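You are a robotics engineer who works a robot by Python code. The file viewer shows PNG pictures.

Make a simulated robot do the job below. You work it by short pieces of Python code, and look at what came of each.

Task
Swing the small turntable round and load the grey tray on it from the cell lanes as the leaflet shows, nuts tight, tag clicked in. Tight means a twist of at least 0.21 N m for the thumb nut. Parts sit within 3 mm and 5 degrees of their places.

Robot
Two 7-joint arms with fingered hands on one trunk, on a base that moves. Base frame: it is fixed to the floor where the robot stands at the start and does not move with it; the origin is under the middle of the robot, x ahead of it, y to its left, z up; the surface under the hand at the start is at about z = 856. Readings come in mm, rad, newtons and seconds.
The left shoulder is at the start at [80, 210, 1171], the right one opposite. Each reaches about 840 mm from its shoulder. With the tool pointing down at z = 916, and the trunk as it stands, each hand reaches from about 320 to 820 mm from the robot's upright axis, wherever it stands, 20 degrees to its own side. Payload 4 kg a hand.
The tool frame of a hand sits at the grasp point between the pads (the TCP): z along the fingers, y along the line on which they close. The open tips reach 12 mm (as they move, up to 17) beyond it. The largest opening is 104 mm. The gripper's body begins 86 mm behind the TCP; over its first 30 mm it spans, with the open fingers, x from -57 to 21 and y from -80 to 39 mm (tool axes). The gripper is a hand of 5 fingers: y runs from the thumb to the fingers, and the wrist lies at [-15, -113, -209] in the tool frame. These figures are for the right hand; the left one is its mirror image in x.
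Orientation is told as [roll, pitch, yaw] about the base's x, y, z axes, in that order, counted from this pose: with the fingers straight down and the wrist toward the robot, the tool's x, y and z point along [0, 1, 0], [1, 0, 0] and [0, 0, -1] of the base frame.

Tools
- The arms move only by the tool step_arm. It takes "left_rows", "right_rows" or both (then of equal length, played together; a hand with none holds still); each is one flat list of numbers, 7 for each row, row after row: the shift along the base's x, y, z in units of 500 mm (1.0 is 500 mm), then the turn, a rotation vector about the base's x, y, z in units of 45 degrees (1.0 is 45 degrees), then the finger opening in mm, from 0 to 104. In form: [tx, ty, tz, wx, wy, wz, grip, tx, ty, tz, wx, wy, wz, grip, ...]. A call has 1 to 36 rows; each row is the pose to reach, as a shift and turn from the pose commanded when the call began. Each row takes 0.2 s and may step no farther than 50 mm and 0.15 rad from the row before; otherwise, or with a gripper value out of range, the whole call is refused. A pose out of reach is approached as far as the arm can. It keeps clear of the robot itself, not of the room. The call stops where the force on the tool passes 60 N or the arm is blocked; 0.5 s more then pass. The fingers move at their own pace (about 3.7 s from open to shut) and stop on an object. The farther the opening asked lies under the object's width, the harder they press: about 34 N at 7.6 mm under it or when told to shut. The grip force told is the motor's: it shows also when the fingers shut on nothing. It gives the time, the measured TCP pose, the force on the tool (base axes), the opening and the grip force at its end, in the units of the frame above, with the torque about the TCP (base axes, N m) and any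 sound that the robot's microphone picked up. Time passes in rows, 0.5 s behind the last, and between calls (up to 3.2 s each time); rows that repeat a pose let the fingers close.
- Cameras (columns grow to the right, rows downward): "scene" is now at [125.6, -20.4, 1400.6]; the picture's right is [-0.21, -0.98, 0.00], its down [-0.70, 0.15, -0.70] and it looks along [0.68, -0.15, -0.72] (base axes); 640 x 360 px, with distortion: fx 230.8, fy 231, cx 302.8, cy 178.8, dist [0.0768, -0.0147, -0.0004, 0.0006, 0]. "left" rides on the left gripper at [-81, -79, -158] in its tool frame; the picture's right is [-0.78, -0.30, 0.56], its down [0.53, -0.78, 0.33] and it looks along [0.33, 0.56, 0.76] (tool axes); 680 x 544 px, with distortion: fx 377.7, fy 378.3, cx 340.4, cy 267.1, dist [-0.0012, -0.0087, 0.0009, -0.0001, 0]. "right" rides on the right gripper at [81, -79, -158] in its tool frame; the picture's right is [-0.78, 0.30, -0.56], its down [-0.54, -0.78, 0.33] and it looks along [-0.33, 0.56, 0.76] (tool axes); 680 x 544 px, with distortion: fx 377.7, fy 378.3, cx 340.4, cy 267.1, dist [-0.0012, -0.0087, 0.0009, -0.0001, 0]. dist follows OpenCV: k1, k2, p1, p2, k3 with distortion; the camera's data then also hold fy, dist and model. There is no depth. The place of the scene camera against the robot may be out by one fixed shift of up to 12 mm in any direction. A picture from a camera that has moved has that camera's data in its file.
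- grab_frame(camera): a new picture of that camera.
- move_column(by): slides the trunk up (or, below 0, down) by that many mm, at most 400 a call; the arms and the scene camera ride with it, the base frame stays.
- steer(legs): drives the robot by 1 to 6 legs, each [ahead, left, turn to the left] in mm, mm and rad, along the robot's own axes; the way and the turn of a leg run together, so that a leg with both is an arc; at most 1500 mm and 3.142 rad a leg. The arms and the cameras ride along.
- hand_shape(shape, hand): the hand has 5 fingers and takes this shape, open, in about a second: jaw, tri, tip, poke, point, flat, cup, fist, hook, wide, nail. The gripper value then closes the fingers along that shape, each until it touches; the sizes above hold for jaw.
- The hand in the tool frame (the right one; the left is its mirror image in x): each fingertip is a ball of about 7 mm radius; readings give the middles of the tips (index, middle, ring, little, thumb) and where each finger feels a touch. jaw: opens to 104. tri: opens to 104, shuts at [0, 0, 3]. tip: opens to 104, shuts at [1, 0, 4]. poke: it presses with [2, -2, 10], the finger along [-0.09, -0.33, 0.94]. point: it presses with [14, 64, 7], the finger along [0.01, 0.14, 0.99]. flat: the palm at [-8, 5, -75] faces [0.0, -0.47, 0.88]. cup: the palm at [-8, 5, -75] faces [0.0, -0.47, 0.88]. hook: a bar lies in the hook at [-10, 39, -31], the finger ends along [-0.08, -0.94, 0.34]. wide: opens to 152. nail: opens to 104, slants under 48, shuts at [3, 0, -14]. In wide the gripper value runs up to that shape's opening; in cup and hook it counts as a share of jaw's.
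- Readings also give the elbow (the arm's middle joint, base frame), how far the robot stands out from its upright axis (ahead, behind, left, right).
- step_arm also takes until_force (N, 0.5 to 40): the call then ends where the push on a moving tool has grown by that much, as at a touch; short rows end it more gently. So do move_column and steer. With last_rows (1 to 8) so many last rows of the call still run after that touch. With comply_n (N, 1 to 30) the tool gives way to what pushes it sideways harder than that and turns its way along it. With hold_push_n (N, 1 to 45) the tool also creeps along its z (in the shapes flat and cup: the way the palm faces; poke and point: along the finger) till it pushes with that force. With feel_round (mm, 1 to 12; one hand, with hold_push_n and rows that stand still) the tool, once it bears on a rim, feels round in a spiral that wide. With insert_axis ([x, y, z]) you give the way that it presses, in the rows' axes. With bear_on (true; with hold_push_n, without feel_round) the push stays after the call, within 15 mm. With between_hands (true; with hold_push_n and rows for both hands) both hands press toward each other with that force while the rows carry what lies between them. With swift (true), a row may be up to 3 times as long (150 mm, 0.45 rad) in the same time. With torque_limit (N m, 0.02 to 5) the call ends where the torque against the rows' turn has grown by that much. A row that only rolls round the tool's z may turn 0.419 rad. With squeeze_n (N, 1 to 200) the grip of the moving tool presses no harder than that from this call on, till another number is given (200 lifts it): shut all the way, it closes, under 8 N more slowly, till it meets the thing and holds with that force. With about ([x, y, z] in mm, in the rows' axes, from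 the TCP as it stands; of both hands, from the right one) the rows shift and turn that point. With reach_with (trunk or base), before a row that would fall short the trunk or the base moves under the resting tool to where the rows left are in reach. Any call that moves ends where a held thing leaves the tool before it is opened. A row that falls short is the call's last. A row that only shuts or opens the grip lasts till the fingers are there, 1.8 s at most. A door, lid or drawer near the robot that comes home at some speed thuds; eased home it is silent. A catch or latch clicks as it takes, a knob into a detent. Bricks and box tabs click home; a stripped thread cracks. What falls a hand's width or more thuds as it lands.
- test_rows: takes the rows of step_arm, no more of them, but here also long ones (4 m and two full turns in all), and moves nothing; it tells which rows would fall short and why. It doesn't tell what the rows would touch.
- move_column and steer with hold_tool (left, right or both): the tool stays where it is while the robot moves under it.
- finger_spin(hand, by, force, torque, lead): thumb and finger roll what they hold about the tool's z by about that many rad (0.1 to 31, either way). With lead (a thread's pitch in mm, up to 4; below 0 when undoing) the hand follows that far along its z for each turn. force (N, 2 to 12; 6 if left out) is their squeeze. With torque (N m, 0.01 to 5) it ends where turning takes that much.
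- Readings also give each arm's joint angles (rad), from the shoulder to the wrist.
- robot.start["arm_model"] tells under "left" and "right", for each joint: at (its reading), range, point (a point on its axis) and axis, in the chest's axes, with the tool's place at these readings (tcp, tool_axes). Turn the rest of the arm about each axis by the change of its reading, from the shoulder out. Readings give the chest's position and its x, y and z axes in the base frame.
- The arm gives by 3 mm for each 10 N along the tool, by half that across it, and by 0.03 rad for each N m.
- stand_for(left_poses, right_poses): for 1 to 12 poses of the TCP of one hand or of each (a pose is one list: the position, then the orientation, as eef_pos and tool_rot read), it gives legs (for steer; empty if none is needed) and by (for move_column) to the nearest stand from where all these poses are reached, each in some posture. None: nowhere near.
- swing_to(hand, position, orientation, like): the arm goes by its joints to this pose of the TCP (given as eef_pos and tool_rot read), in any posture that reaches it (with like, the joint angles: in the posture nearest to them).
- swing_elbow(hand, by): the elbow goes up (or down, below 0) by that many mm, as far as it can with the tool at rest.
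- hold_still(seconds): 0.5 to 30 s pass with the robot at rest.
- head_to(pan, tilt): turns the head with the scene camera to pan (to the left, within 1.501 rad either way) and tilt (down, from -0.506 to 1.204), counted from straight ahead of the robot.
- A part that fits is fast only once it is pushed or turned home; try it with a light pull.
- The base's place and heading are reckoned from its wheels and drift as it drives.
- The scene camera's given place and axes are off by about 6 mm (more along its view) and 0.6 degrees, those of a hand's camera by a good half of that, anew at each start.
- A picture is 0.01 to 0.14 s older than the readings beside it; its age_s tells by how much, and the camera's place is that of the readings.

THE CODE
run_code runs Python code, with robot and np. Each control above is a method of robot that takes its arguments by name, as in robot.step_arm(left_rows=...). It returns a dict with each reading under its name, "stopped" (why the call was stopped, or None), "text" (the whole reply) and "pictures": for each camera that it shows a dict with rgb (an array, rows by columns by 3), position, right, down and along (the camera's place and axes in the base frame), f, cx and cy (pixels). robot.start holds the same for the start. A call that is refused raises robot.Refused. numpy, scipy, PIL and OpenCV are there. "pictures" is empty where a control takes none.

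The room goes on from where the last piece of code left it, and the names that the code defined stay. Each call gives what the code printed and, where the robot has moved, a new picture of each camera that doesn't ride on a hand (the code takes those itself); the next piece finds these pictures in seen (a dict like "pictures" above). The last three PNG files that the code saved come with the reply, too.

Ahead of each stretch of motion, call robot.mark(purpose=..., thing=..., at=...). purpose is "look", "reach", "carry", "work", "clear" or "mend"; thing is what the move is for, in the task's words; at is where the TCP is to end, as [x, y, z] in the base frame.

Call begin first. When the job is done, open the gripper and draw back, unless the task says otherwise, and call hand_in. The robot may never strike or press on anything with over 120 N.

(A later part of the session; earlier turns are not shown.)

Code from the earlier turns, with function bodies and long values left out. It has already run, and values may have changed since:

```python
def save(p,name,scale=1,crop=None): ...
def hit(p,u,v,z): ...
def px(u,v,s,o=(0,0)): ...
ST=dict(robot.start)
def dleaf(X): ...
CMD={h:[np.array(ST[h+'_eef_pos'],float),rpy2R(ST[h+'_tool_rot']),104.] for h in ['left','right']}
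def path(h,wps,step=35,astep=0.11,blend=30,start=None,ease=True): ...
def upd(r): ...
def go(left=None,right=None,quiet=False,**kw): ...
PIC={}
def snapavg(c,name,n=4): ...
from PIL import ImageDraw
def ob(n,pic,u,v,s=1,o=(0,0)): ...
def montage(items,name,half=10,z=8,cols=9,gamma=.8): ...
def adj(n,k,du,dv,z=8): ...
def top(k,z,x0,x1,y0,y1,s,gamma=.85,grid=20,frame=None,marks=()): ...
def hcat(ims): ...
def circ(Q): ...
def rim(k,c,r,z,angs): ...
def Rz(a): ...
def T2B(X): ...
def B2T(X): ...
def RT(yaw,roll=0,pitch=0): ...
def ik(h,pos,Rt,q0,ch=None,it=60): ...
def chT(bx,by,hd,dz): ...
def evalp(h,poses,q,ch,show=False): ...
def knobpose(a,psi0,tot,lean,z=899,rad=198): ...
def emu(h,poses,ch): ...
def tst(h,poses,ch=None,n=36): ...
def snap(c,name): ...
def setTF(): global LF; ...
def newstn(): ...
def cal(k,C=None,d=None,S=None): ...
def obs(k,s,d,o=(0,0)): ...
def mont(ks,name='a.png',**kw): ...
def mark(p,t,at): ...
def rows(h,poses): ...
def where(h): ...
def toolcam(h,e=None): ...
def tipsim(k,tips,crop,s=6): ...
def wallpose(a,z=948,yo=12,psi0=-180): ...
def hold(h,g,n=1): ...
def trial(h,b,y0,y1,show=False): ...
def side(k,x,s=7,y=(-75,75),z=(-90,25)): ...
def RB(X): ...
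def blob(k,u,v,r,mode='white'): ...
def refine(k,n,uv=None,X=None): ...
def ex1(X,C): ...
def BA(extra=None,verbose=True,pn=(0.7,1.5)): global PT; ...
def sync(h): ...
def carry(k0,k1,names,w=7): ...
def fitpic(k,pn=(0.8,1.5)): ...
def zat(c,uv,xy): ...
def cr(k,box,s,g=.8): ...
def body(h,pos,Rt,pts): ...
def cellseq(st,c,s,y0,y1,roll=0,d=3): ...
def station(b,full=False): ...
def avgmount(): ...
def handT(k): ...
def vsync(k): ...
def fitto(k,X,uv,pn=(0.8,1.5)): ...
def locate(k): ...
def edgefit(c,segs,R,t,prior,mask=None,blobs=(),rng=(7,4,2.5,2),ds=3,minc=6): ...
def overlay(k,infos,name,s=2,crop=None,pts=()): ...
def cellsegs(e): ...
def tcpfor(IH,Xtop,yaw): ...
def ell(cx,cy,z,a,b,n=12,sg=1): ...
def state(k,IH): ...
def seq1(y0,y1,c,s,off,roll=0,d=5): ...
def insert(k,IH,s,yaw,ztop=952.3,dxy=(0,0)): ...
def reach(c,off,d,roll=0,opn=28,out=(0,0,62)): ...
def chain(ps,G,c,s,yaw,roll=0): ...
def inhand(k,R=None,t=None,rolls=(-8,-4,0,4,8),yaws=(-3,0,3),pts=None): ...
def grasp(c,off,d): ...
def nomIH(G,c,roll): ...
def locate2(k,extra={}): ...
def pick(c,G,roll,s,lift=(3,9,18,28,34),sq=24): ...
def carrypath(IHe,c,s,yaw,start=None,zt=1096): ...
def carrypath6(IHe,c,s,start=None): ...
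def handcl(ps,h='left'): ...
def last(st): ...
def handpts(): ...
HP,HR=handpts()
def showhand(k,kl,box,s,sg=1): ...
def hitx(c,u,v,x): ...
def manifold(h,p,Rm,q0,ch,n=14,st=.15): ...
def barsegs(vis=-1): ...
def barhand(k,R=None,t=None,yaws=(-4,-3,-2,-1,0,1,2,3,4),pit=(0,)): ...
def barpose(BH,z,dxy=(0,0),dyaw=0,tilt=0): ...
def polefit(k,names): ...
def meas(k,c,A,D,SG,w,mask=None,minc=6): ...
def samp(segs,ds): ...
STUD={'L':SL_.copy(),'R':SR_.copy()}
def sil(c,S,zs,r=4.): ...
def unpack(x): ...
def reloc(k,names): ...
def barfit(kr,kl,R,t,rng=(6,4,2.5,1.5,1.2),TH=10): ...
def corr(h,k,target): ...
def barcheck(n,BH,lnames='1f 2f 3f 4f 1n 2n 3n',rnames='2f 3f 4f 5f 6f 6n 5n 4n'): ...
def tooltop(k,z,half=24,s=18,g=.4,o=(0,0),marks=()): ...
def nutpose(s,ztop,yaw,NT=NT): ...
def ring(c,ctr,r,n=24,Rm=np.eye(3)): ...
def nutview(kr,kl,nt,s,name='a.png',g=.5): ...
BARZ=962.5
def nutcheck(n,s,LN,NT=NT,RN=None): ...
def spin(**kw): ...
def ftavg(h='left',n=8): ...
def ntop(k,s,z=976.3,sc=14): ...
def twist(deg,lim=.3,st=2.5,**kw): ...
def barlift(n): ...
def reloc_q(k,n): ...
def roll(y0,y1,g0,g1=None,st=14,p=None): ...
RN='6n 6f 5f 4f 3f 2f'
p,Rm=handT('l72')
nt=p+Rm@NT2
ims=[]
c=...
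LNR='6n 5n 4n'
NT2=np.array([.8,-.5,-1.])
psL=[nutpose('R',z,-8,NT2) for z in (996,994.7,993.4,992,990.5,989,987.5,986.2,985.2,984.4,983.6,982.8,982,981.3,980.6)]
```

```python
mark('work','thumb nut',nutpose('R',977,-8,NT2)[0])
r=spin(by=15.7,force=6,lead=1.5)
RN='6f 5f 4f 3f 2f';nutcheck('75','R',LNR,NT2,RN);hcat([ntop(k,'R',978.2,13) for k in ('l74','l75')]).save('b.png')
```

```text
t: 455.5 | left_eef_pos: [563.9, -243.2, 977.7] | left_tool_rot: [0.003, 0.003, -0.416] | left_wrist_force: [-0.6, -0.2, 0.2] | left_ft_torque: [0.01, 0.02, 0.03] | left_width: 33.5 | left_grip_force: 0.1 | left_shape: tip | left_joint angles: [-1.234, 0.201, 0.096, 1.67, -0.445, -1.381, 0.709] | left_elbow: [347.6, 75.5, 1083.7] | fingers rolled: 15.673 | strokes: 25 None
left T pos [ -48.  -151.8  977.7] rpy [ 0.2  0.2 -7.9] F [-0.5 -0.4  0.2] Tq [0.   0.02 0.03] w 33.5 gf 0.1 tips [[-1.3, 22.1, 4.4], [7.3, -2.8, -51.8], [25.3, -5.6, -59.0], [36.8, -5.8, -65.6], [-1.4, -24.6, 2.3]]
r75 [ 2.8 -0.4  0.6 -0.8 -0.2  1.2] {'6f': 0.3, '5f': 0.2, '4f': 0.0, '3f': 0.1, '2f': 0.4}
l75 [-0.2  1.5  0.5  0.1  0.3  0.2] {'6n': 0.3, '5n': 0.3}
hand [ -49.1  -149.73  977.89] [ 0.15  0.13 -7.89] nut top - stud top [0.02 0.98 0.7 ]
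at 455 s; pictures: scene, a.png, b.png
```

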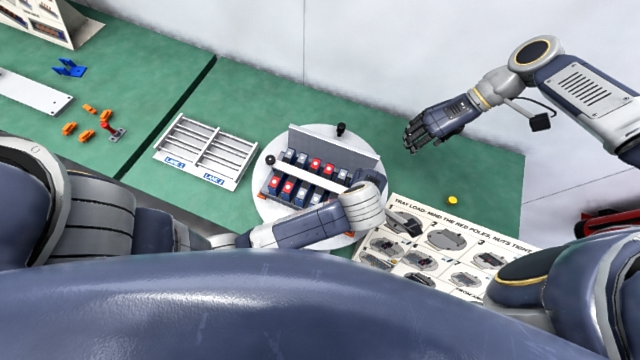

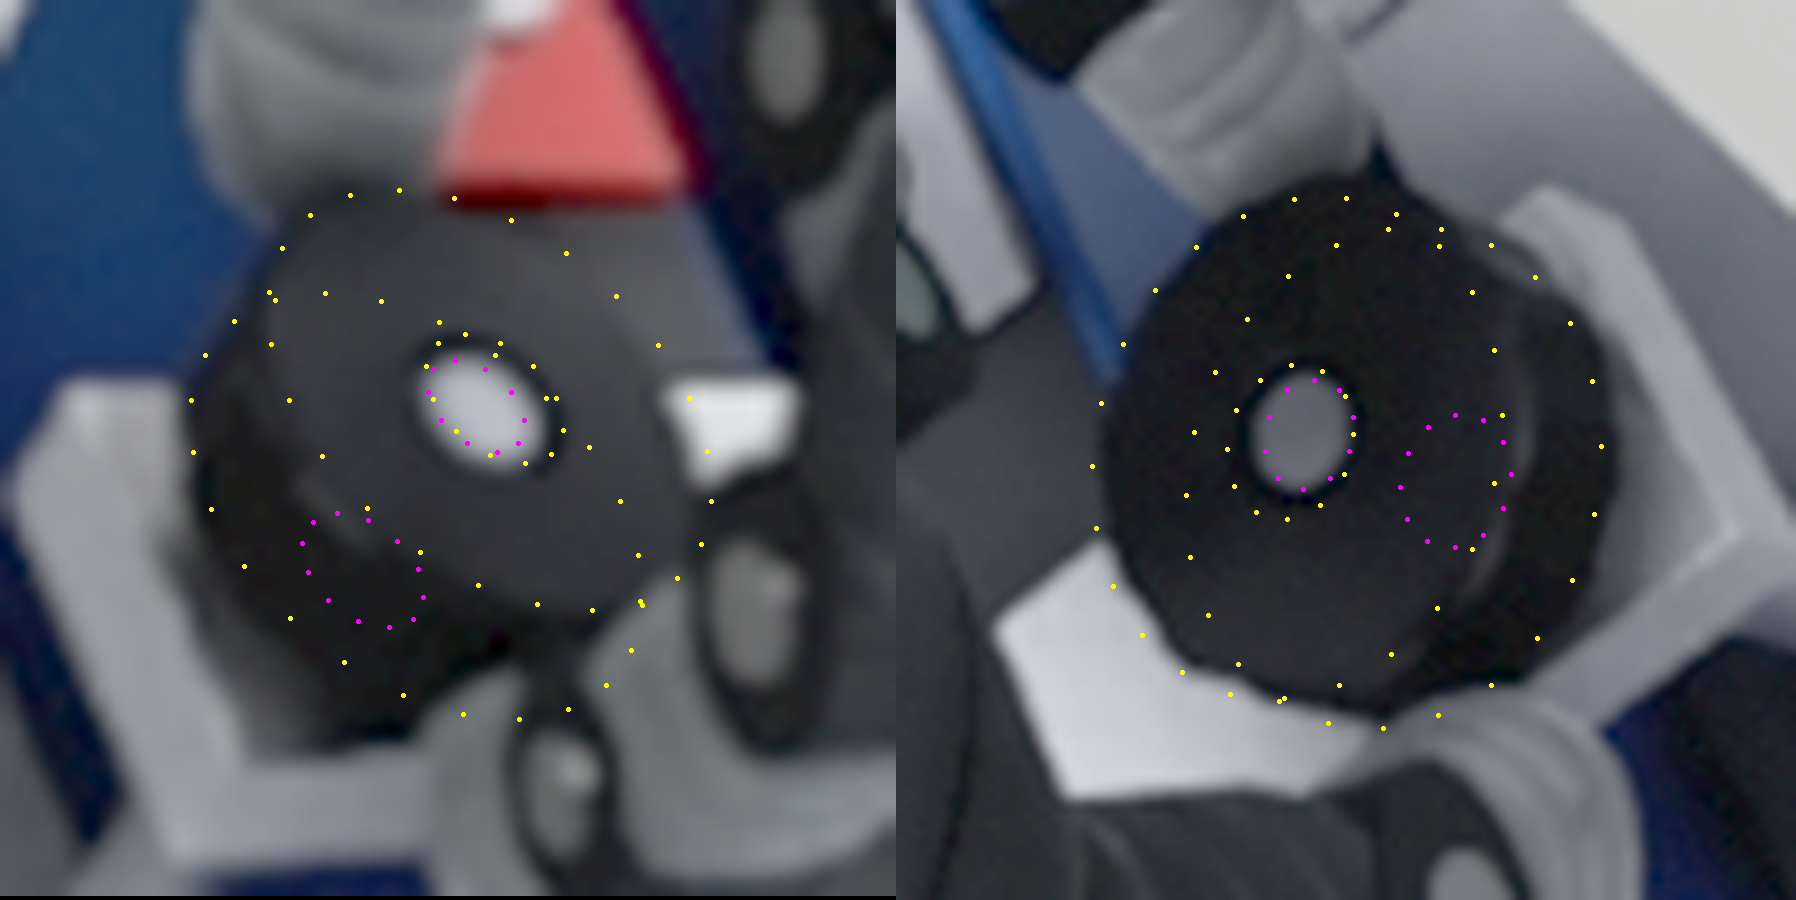

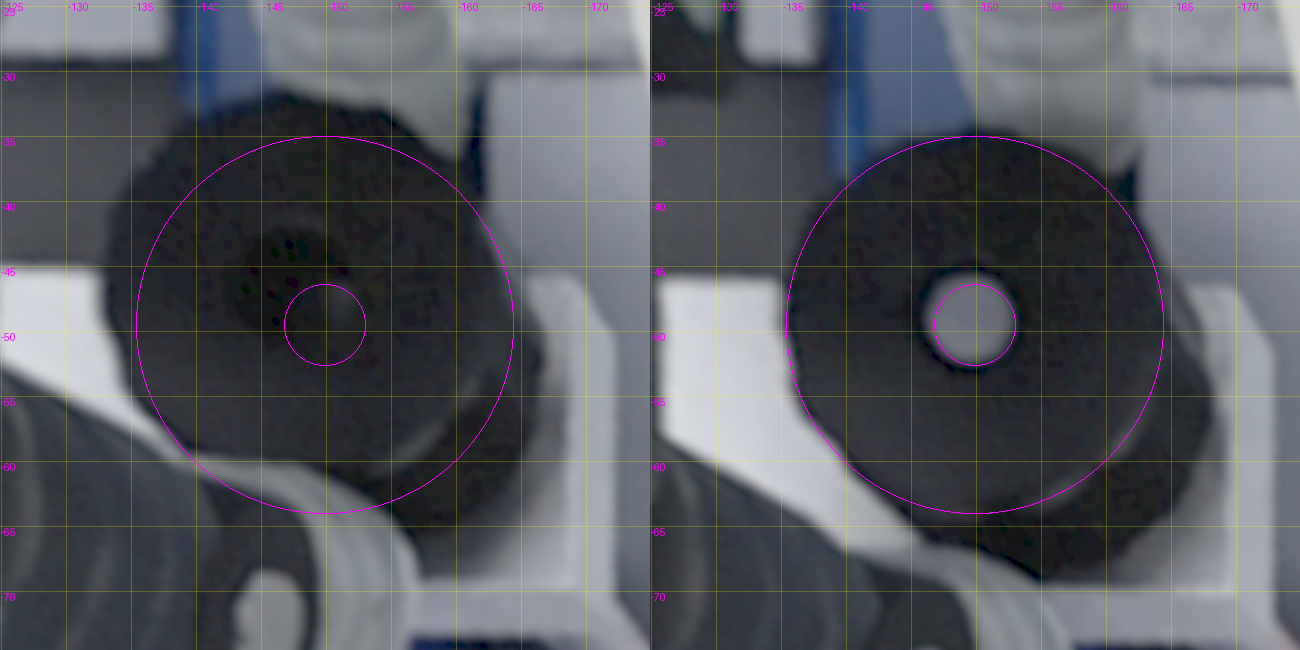

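```python
r=spin(by=7,force=8,lead=1.5)
nutcheck('76','R',LNR,NT2,RN);hcat([ntop(k,'R',978.2,13) for k in ('l75','l76')]+[ntop('l65','L',978.2,13)]).save('b.png')
```

```text
t: 489.7 | left_eef_pos: [563.5, -241.7, 979.8] | left_tool_rot: [0.003, 0.003, -0.416] | left_wrist_force: [-0.4, -0.7, -0.3] | left_mean force: [0.37, 0.18, 0.06] | left_ft_torque: [0.0, -0.03, -0.02] | left_width: 32.8 | left_grip_force: 0.1 | left_shape: tip | left_joint angles: [-1.234, 0.202, 0.094, 1.674, -0.445, -1.384, 0.709] | left_elbow: [347.6, 75.5, 1083.7] | fingers rolled: 6.964 | strokes: 16 None
left T pos [ -48.8 -150.5  979.8] rpy [ 0.2  0.2 -7.9] F [-0.2 -0.8 -0.3] Tq [ 0.01 -0.03 -0.02] w 32.8 gf 0.1 tips [[-0.5, 23.5, 4.0], [8.1, -3.7, -50.8], [24.9, -7.2, -58.9], [36.3, -8.0, -63.0], [1.5, -25.0, 2.5]]
r76 [ 2.3 -0.3  0.5 -0.9 -0.   1.3] {'6f': 0.3, '5f': 0.1, '4f': 0.1, '3f': 0.1, '2f': 0.4}
l76 [-0.5  0.5  0.5  0.3  0.1  0.5] {'6n': 0.3, '5n': 0.3}
hand [ -49.31 -149.95  978.7 ] [ 0.16  0.12 -7.84] nut top - stud top [-0.19  0.76  1.51]
at 490 s; pictures: scene, a.png, b.png
```

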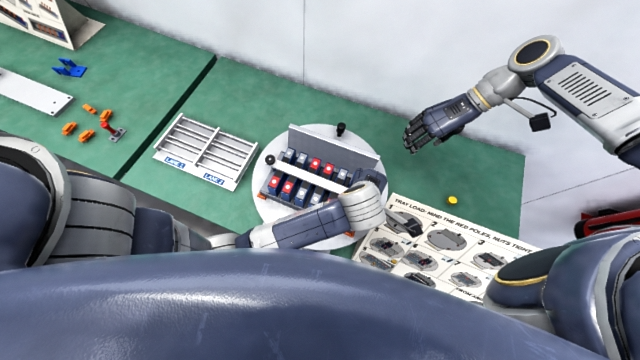

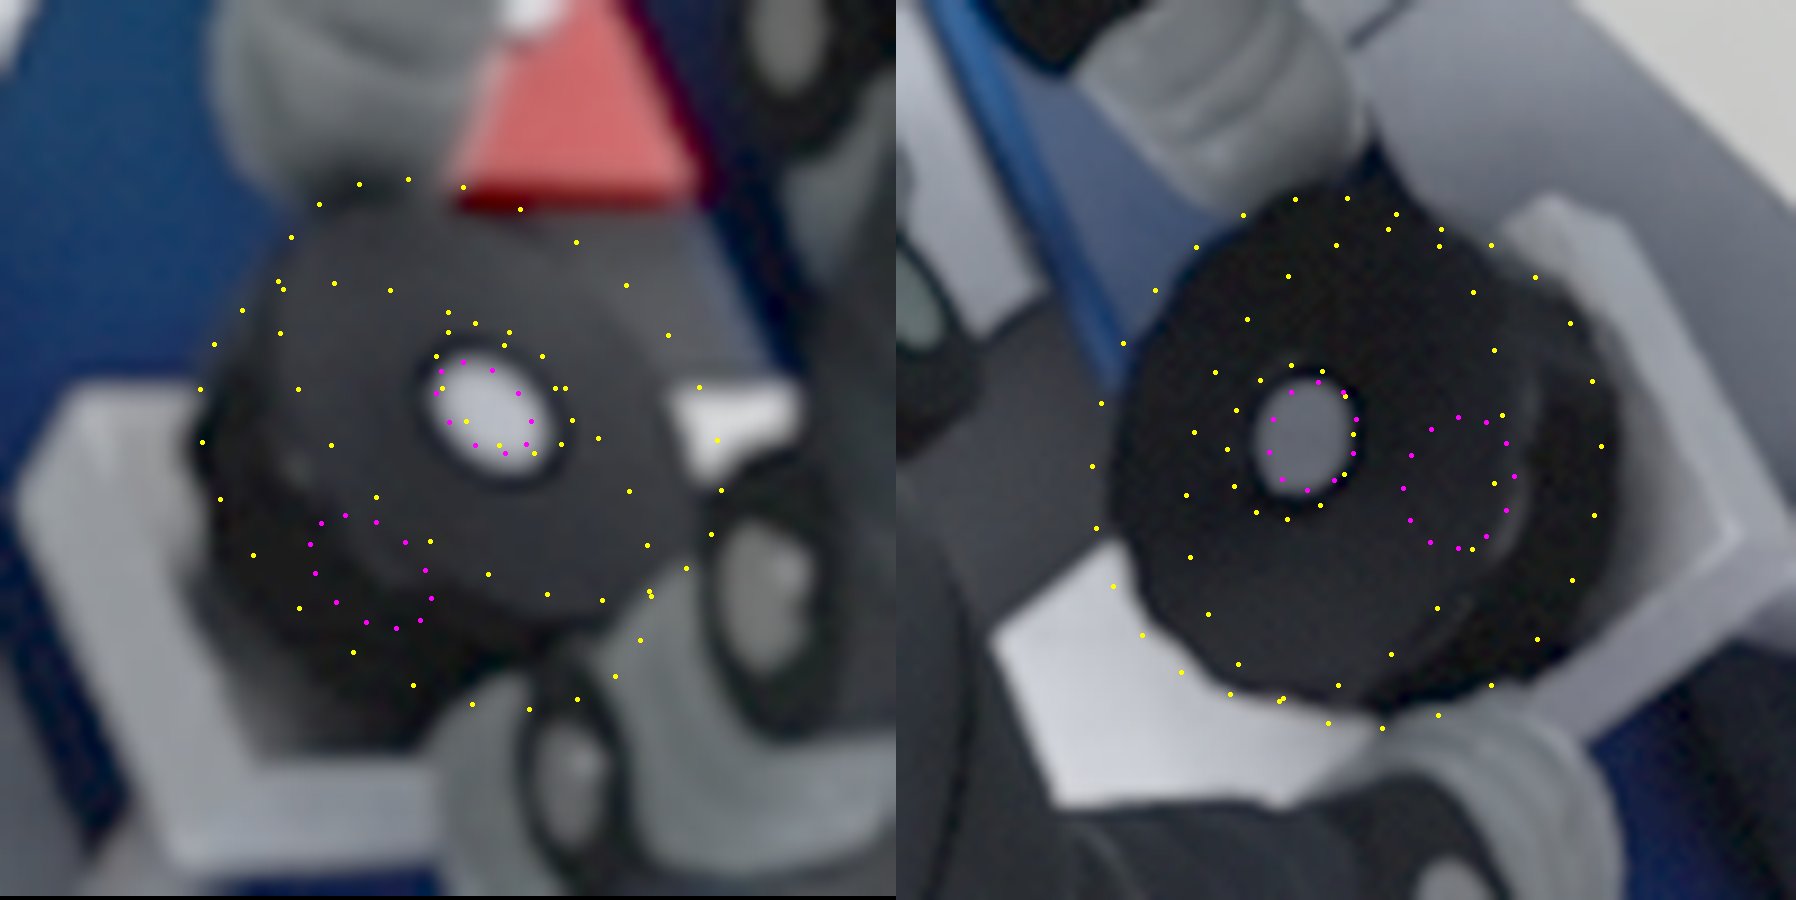

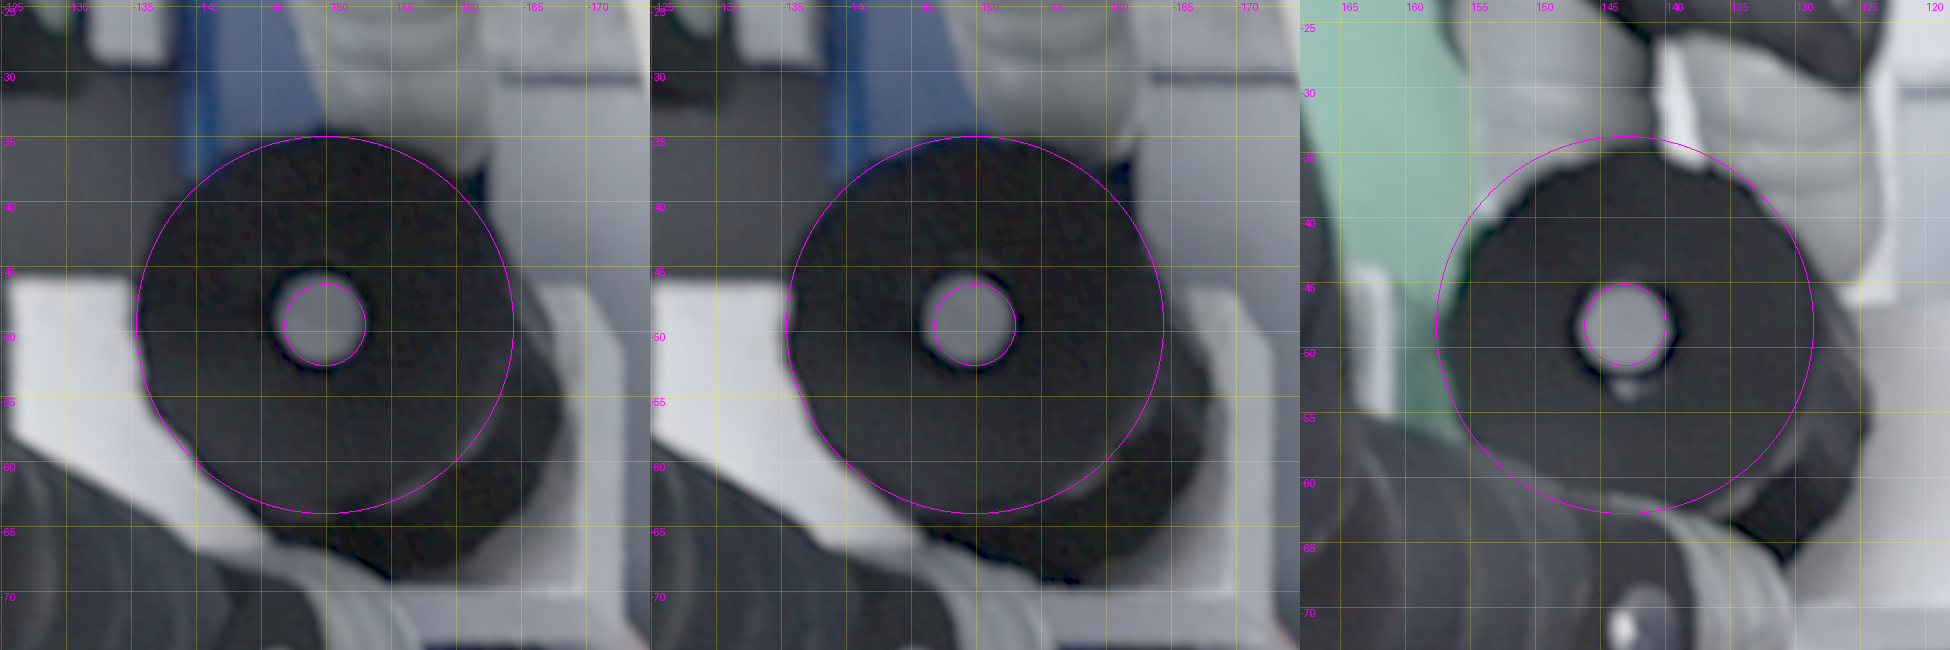

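```python
STUD['R']=np.array([-49.2,-149.6,978.2]);S_=STUD['R']
vsync('l76');CMD['left'][2]=33
psL=path('left',[(T2B([*S_[:2],992]),RT(12),60)],step=3.5,astep=.08)
print([(dleaf(p+HP@R_.T)-HR).min().round() for p,R_,g in psL],(dleaf(T2B([*S_[:2],976])+HP@RT(12).T)-HR).min())
mark('reach','thumb nut',T2B([*S_[:2],976]))
r=go(left=psL,quiet=True,until_force=4);where('left');assert not r['stopped']
r=robot.hand_shape(shape='tri',hand='left');upd(r);CMD['left'][2]=ST['left_width'];where('left')
snapavg('left','l77');snapavg('right','r77');reloc('r77',RN);hcat([cr('l77',(0,0,680,544),1.4),cr('r77',(150,0,500,250),2.8)]).save('a.png');print(handT('l77')[0])
```

```text
seen hand at [ -49.3 -150.   978.7] [ 0.2  0.1 -7.8]
[np.float64(28.0), np.float64(27.0), np.float64(26.0), np.float64(24.0), np.float64(23.0), np.float64(22.0)] 18.055330369713893
left T pos [ -50.7 -151.3  993.7] rpy [-0.2 -0.2 12.1] F [0.2 0.5 0.4] Tq [-0.01 -0.   -0.01] w 58.8 gf 0.1 tips [[-0.2, 37.1, 3.5], [8.7, -4.1, -47.3], [24.9, -7.5, -54.5], [35.5, -8.6, -62.4], [-0.2, -37.4, 3.2]]
left T pos [ -50.5 -151.2  993.6] rpy [-0.1 -0.1 11.8] F [-0.4  0.5  0.4] Tq [-0.    0.01  0.01] w 101.1 gf 0.1 tips [[-8.9, 59.1, 2.2], [9.8, 55.3, 3.9], [24.9, -7.5, -54.5], [35.5, -8.6, -62.4], [0.2, -60.4, 2.7]]
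r77 [ 2.1 -0.3  0.3 -1.   0.2  2. ] {'6f': 0.5, '5f': 0.1, '4f': 0.2, '3f': 0.0, '2f': 0.4}
[ -48.949 -152.92   991.922]
at 492 s; pictures: scene, a.png
```

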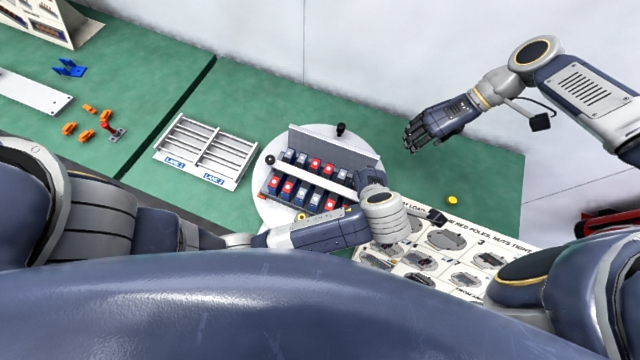

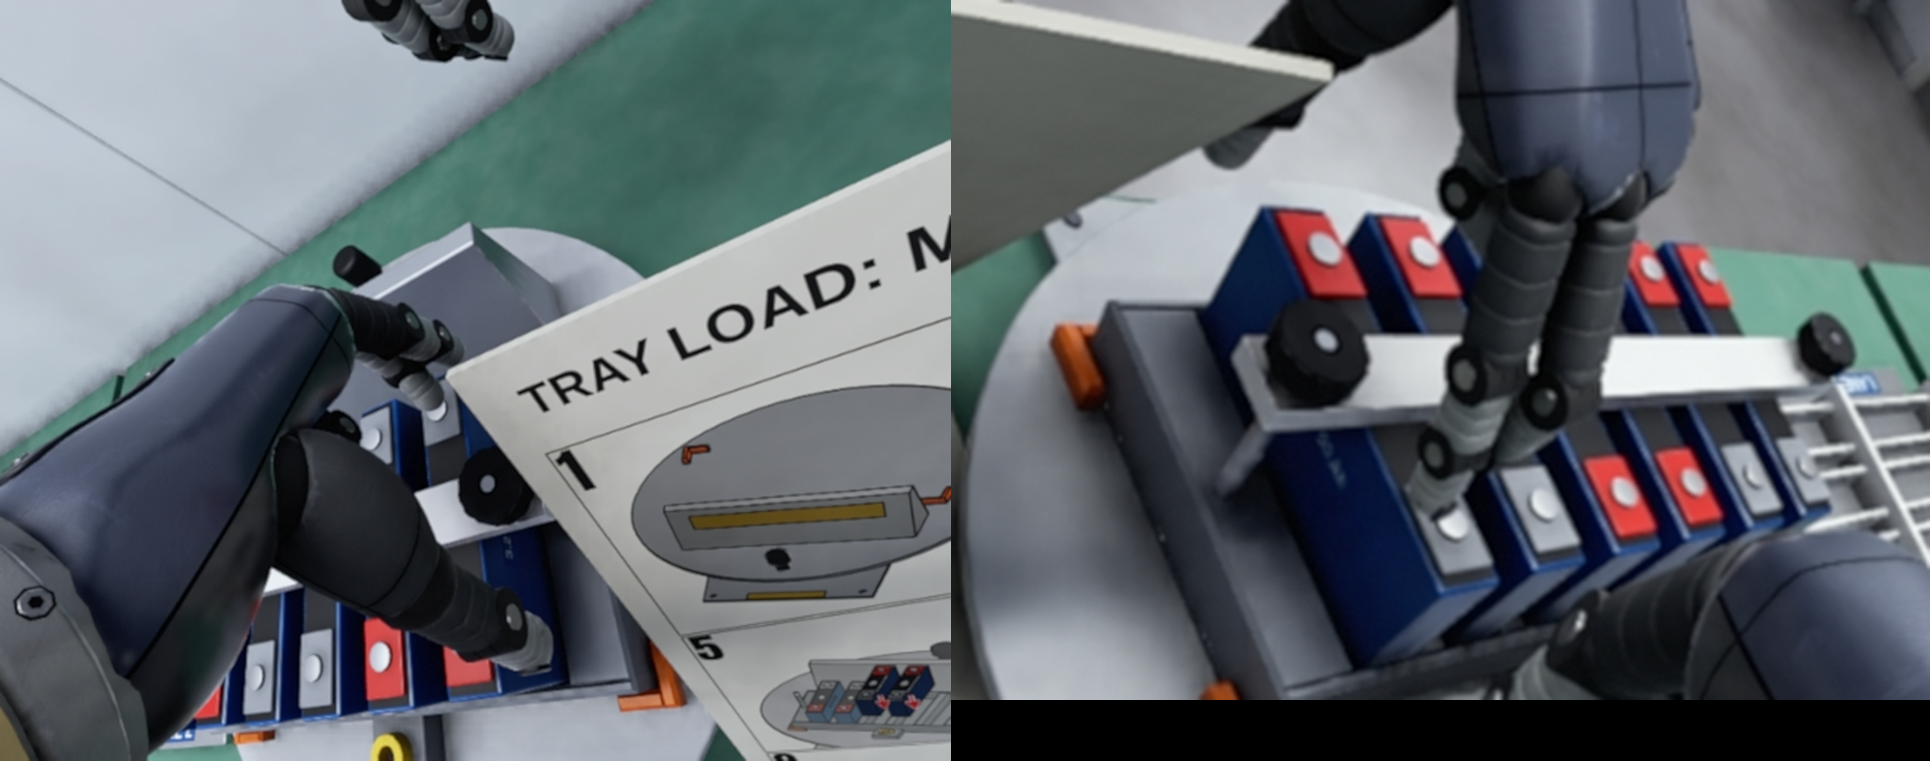

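```python
reloc('l77','5n 4n 3n 5f');vsync('l77');print(hit(cal('l77'),*px(487,483,1.4),978.2))
pc=T2B([*S_[:2],976.3])+RT(0)@[0,.3,0]
psL=path('left',[(pc,RT(12),54)],step=2.0,ease=False)+[(pc,RT(12),0)]*3
r=go(left=psL,squeeze_n=30);where('left')
snapavg('left','l78');snapavg('right','r78');reloc('l78','5n 4n 3n');print(handT('l78')[0])
assert np.linalg.norm(ST['left_mean force'])<4
mark('work','thumb nut',pc)
r=twist(40,.35)
snapavg('left','l79');snapavg('right','r79');reloc('l79','6n 5n 4n');print(handT('l79')[0]);reloc('r78',RN);reloc('r79',RN)
hcat([ntop(k,'R',977.7,13) for k in ('l76','l78','l79')]).save('a.png');hcat([cr(k,(230,70,350,170),8,.5) for k in ('r78','r79')]).save('b.png')
```

```text
l77 [-1.7  0.5 -0.9 -0.5 -1.  -0.4] {'5n': 0.1, '4n': 0.1, '3n': 0.1, '5f': 0.1}
seen hand at [ -49.6 -151.5  993.5] [-0.  -0.1 11.9]
[ -48.576 -149.48   978.2  ]
t: 496.7 | left_eef_pos: [564.4, -239.3, 975.5] | left_tool_rot: [0.0, -0.002, -0.071] | left_wrist_force: [-3.7, 0.7, 1.1] | left_mean force: [-2.67, 0.98, 0.15] | left_ft_torque: [-0.01, 0.01, 0.07] | left_width: 17.7 | left_grip_force: 30.0 | left_shape: tri | left_touch: [[-7.4, 12.5, 4.7], [4.8, 13.1, 3.6], -, -, [-1.1, -13.9, 3.1]] | left_joint angles: [-1.292, 0.281, 0.08, 1.566, -0.607, -1.55, 1.077] | left_elbow: [351.8, 49.6, 1082.9] | left joints allow a turn about the tool's z of: [4.189, -2.269] | robot x, y, heading: [255.2, -96.6, -0.016] | chest position: [256.5, -98.2, 1379.6]
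left T pos [ -48.6 -147.9  975.5] rpy [ 0.  -0.1 11.8] F [-3.8 -0.3  1.1] Tq [-0.01  0.01  0.07] w 17.7 gf 30.0 tips [[-10.1, 16.5, 3.4], [9.0, 14.9, 3.2], [25.4, -6.6, -63.3], [35.5, -6.6, -69.0], [-1.1, -19.1, 3.8]]
l78 [-0.9 -0.1  0.3  0.3 -0.1  0.1] {'5n': 0.2, '4n': 0.1, '3n': 0.1}
[ -49.629 -148.589  976.052]
STOPPED stopped in row 16 (left hand): the torque grew by the amount asked; the commanded pose is now the measured one
t: 503.1 | left_eef_pos: [565.0, -239.6, 976.6] | left_tool_rot: [0.004, 0.002, -0.716] | left_wrist_force: [-0.9, 1.5, 0.8] | left_ft_torque: [0.0, -0.02, 0.35] | left_width: 17.0 | left_grip_force: 29.5 | left_shape: tri | left_touch: [[-8.4, 12.6, 3.1], [5.4, 13.4, 3.7], -, -, [-0.6, -14.1, 3.3]] | left_joint angles: [-1.129, 0.148, 0.096, 1.721, -0.223, -1.257, 0.33] | left_elbow: [343.4, 88.6, 1080.2] | left joints allow a turn about the tool's z of: [3.665, -2.967] | robot x, y, heading: [255.3, -96.6, -0.016] | chest position: [257.8, -97.0, 1378.6] | stopped in row 16 (left hand): the torque grew by the amount asked; the commanded pose is now the measured one
left T pos [ -48.  -148.1  976.6] rpy [  0.2   0.1 -25.1] F [-1.3  1.2  0.8] Tq [ 0.01 -0.02  0.35] w 17.0 gf 29.5 tips [[-10.1, 17.8, 3.0], [7.8, 14.6, 3.9], [25.3, -4.2, -66.5], [37.2, -6.6, -70.7], [-2.1, -19.3, 2.9]]
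l79 [ 0.1  1.8 -0.5 -1.   0.1  0. ] {'6n': 0.0}
[ -48.225 -146.374  975.493]
r78 [ 2.2 -0.2  0.5 -0.8  0.1  1.1] {'6f': 0.3, '5f': 0.1, '4f': 0.1, '3f': 0.0, '2f': 0.4}
r79 [ 2.7 -0.4  0.5 -0.7  0.   1.2] {'6f': 0.3, '5f': 0.2, '4f': 0.1, '3f': 0.1, '2f': 0.3}
at 503 s; pictures: scene, a.png, b.png
```

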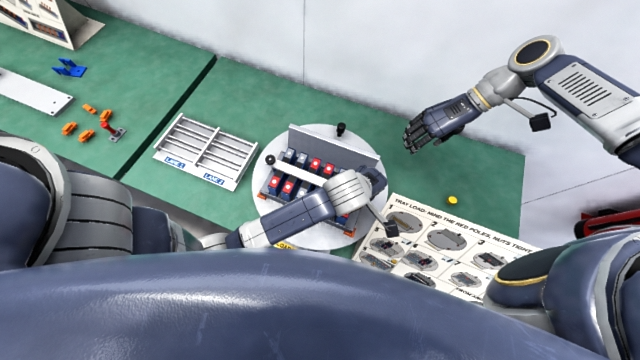

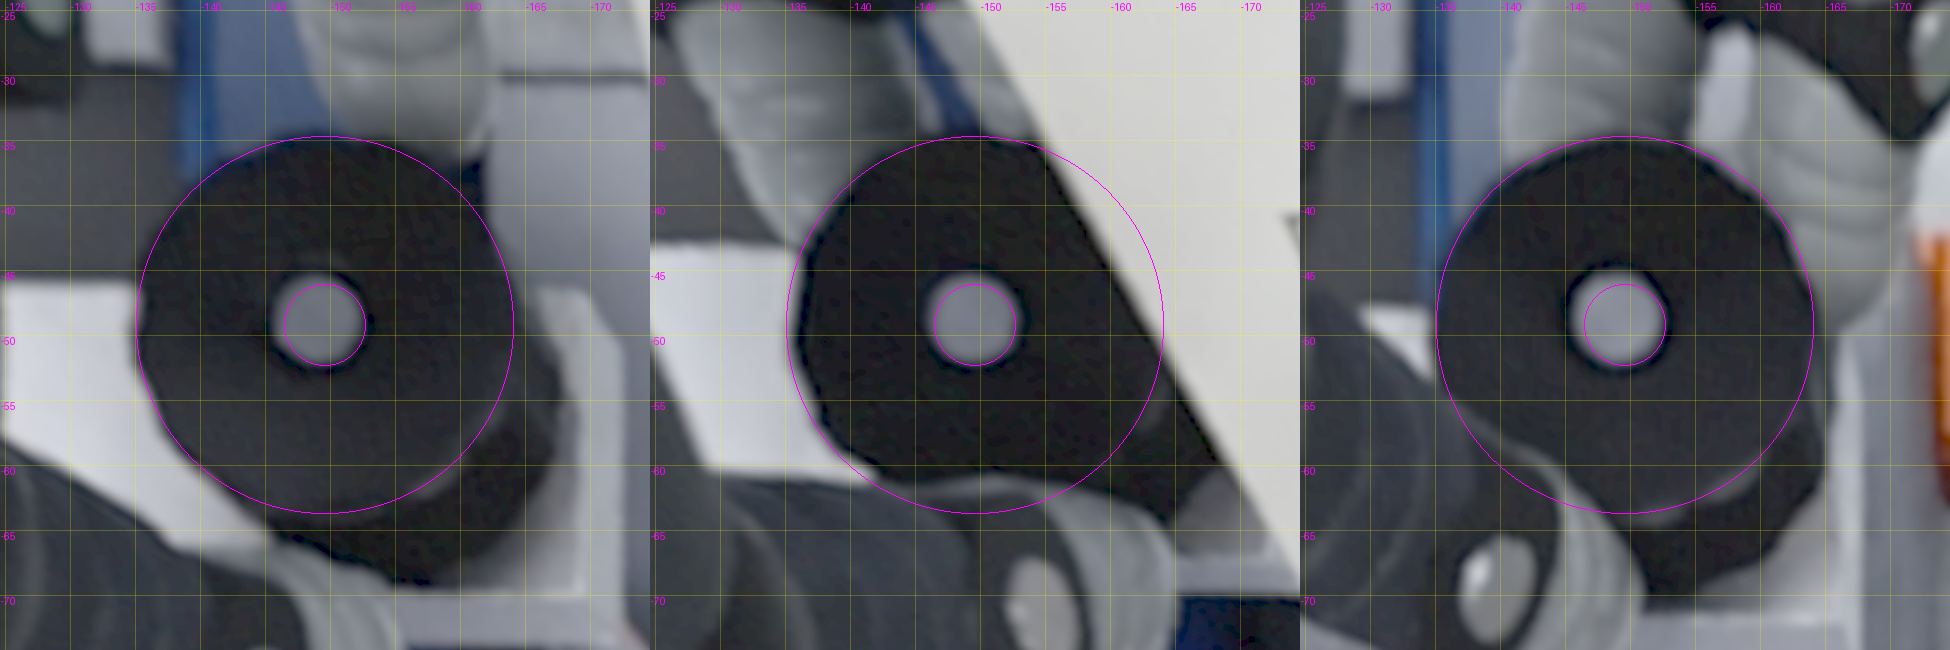

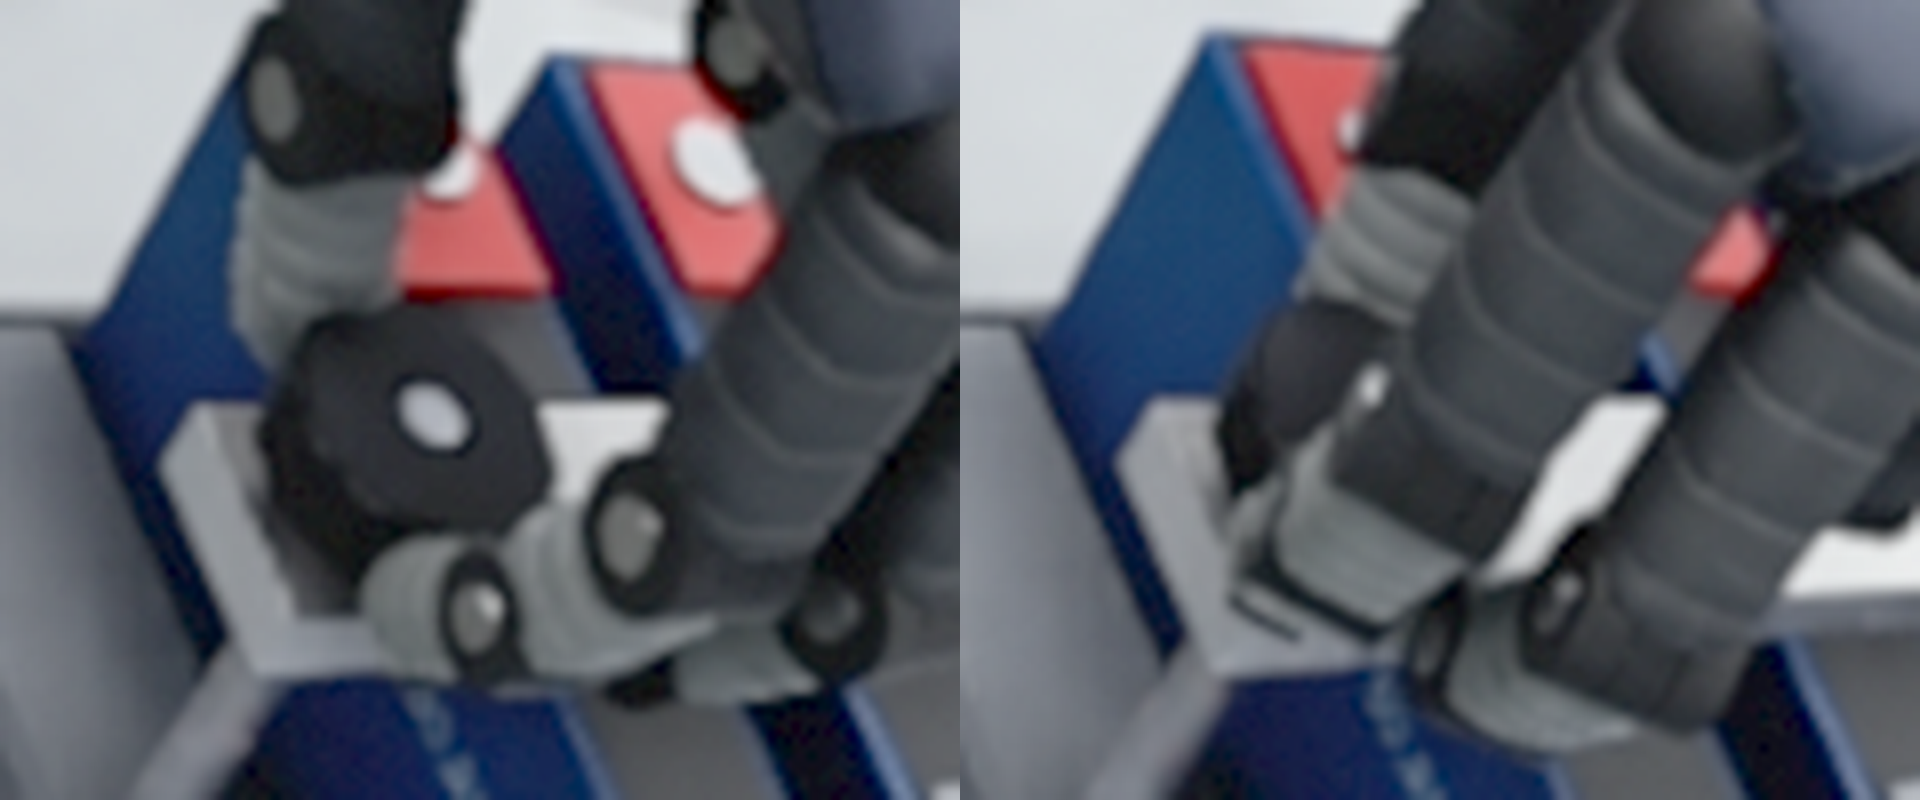

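```python
p,Rm,_=CMD['left'];S_=STUD['L']
psL=[(p,RT(-22),44)]+path('left',[(p+[0,0,26],RT(-18),50,9),(T2B([-49,-90,1012]),RT(-10),54),(T2B([S_[0],S_[1]-5,1012]),RT(25),54),(T2B([*S_[:2],992]),RT(25),54,10)],start=(p,RT(-22),44),step=28,blend=15)
psL=[(p,Rm,44)]+psL[1:]
t_=tst('left',psL);assert 'every row' in t_,t_
mark('reach','thumb nut',T2B([*S_[:2],976.3]))
r=go(left=psL,quiet=True);where('left')
snapavg('left','l80');snapavg('right','r80');reloc('l80','1f 2f 3f 1n 2n');reloc('r80',RN+' 6n 5n 4n');print(handT('l80')[0])
hcat([cr('l80',(0,0,680,544),1.4),cr('r80',(150,0,500,250),2.8)]).save('a.png');hcat([ntop('l80','L',977.7),ntop('r80','R',977.7)]).save('b.png')
```

```text
left T pos [-49.6 142.2 992.5] rpy [-0.1  0.1 24.5] F [ 1.3 -0.3 -0.5] Tq [ 0.02  0.03 -0.01] w 52.8 gf 0.2 tips [[-9.4, 34.3, 4.9], [8.0, 33.1, 4.1], [25.2, -6.6, -55.4], [37.2, -7.8, -61.6], [0.0, -35.3, 2.8]]
l80 [-1.1  0.6  0.4 -3.1 -3.8 -0.4] {'1f': 1.5, '2f': 0.7, '3f': 0.0, '1n': 0.9, '2n': 1.5}
r80 [ 2.5 -0.4  0.8 -0.9 -0.1  1.6] {'6f': 0.2, '5f': 0.1, '4f': 0.1, '3f': 0.1, '2f': 0.3, '6n': 0.2, '5n': 0.1, '4n': 0.2}
[-49.667 145.131 992.703]
at 508 s; pictures: scene, a.png, b.png
```

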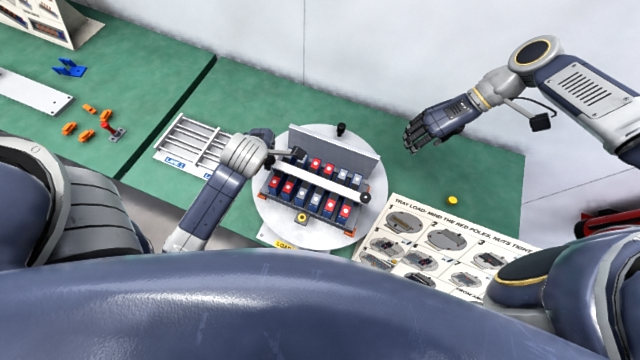

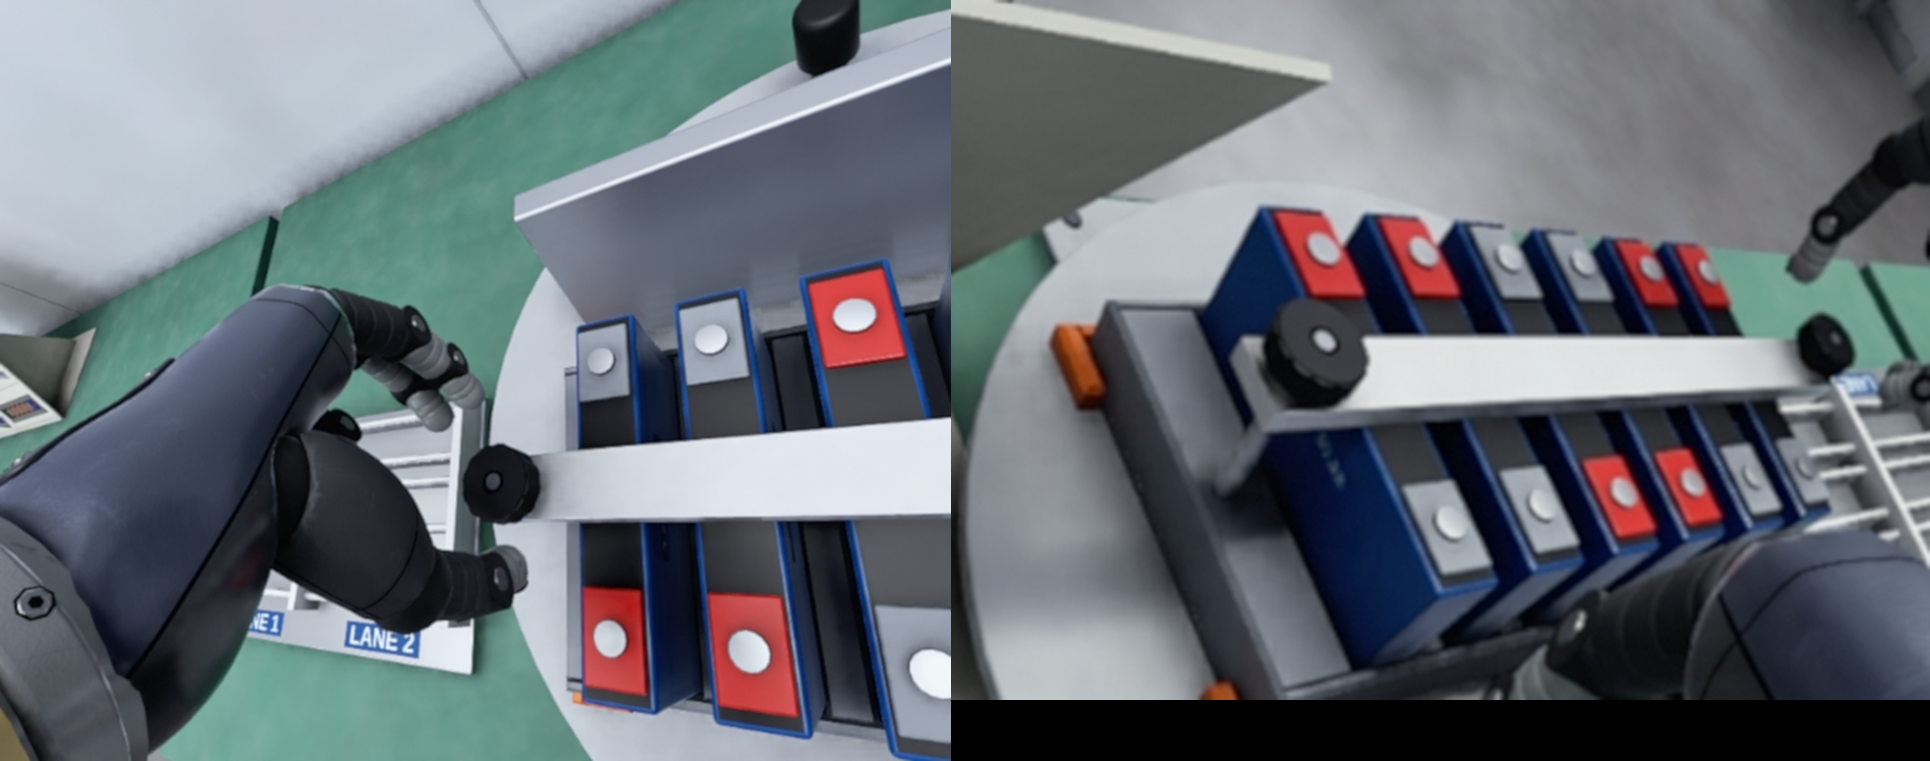

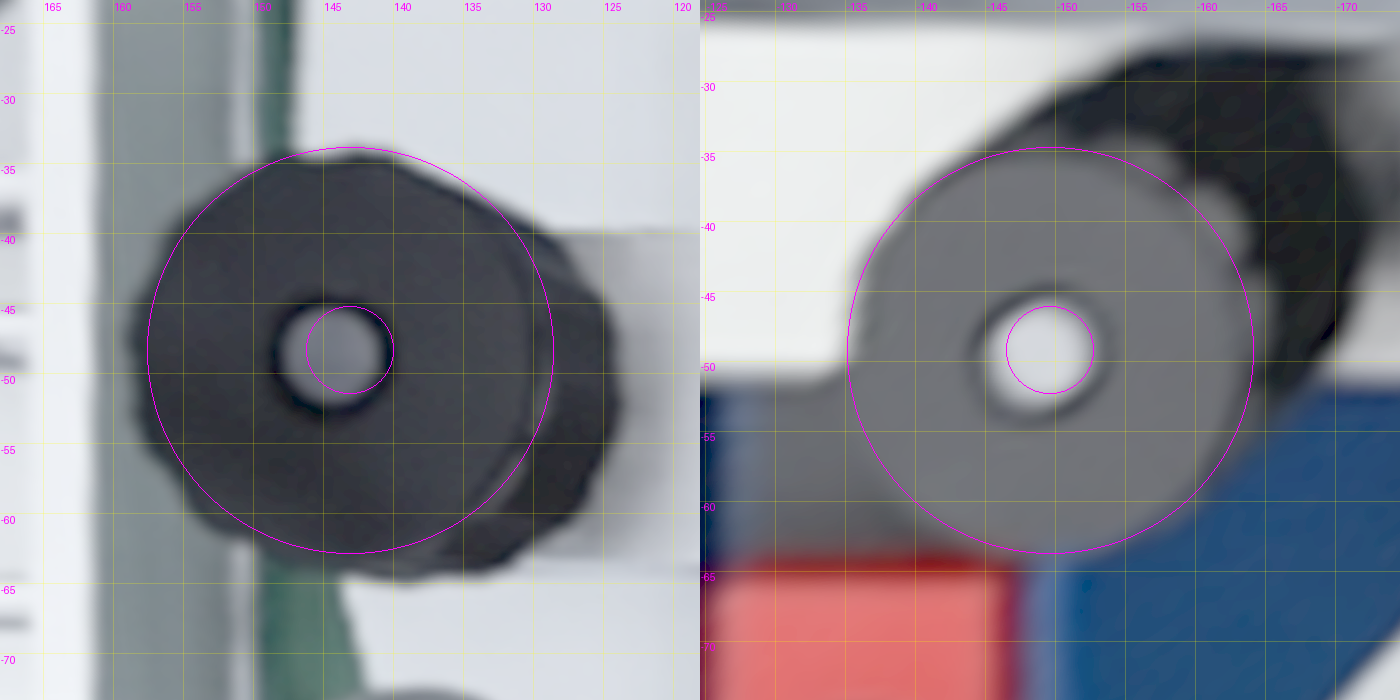

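```python
vsync('l80')
pc=T2B([-48.6,143.8,976.3])
psL=path('left',[(pc,RT(25),52)],step=4.5)+[(pc,RT(25),0)]*3
r=go(left=psL,squeeze_n=30);where('left')
snapavg('left','l81');reloc('l81','1f 2f 3f 1n 2n');print(handT('l81')[0])
assert np.linalg.norm(ST['left_mean force'])<4
mark('work','thumb nut',pc)
r=twist(72,.35,st=3)
snapavg('left','l82');reloc('l82','2f 3f 4f 2n 3n 4n');print(handT('l82')[0])
hcat([ntop(k,'L',977.7,13) for k in ('l80','l81','l82')]).save('a.png')
```

```text
seen hand at [-49.7 145.1 992.7] [ 0.1 -0.1 24.6]
t: 511.5 | left_eef_pos: [644.8, 39.2, 975.3] | left_tool_rot: [-0.002, -0.001, 0.15] | left_wrist_force: [-2.3, -2.0, -0.6] | left_mean force: [-1.09, -1.63, -0.09] | left_ft_torque: [-0.01, 0.0, 0.03] | left_width: 18.4 | left_grip_force: 29.9 | left_shape: tri | left_touch: [[-6.1, 12.2, 2.7], [7.2, 11.9, 2.5], -, -, [1.1, -15.3, 3.1]] | left_joint angles: [-0.836, -0.227, 0.403, 2.033, -0.286, -1.292, 0.637] | left_elbow: [276.4, 170.7, 1087.3] | left joints allow a turn about the tool's z of: [1.745, -1.222] | robot x, y, heading: [255.3, -96.6, -0.016] | chest position: [256.9, -98.0, 1378.0]
left T pos [-47.5 141.9 975.3] rpy [-0.1 -0.1 24.5] F [-1.7 -2.6 -0.6] Tq [-0.01 -0.    0.03] w 18.4 gf 29.9 tips [[-7.0, 15.0, 3.6], [8.5, 15.2, 2.0], [25.2, -6.8, -62.7], [36.4, -6.9, -68.6], [-0.5, -19.3, 3.2]]
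l81 [-2.   0.5 -0.2 -2.2 -2.9 -0.1] {'1f': 1.5, '2f': 0.7, '3f': 0.1, '1n': 1.1, '2n': 1.5}
[-48.944 142.997 975.708]
STOPPED stopped in row 22 (left hand): the torque grew by the amount asked; the commanded pose is now the measured one
t: 518.2 | left_eef_pos: [647.4, 40.5, 974.8] | left_tool_rot: [0.003, -0.009, -0.862] | left_wrist_force: [3.9, 0.9, 0.1] | left_ft_torque: [0.0, -0.02, 0.35] | left_width: 16.1 | left_grip_force: 29.9 | left_shape: tri | left_touch: [[-10.6, 12.2, 3.8], [4.1, 10.5, 3.6], -, -, [2.4, -14.1, 1.6]] | left_joint angles: [-0.812, -0.101, 0.874, 1.916, 0.579, -1.414, -0.855] | left_elbow: [294.7, 133.2, 1081.4] | left joints allow a turn about the tool's z of: [0.698, -2.269] | robot x, y, heading: [255.3, -96.7, -0.016] | chest position: [258.0, -97.2, 1379.8] | stopped in row 22 (left hand): the torque grew by the amount asked; the commanded pose is now the measured one
left T pos [-45.4 143.9 974.8] rpy [  0.2  -0.5 -33.5] F [3.5 1.9 0.1] Tq [ 0.01 -0.02  0.35] w 16.1 gf 29.9 tips [[-10.9, 16.3, 3.2], [6.9, 12.4, 3.2], [24.8, -4.5, -64.9], [36.5, -4.5, -71.9], [3.2, -17.6, 2.8]]
l82 [-0.3  2.5 -0.3  0.5  0.1  0.6] {'2f': 0.1, '3f': 0.1, '4f': 0.2, '2n': 0.1, '3n': 0.3, '4n': 0.2}
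[-46.138 146.3   974.517]
at 518 s; pictures: scene, a.png
```

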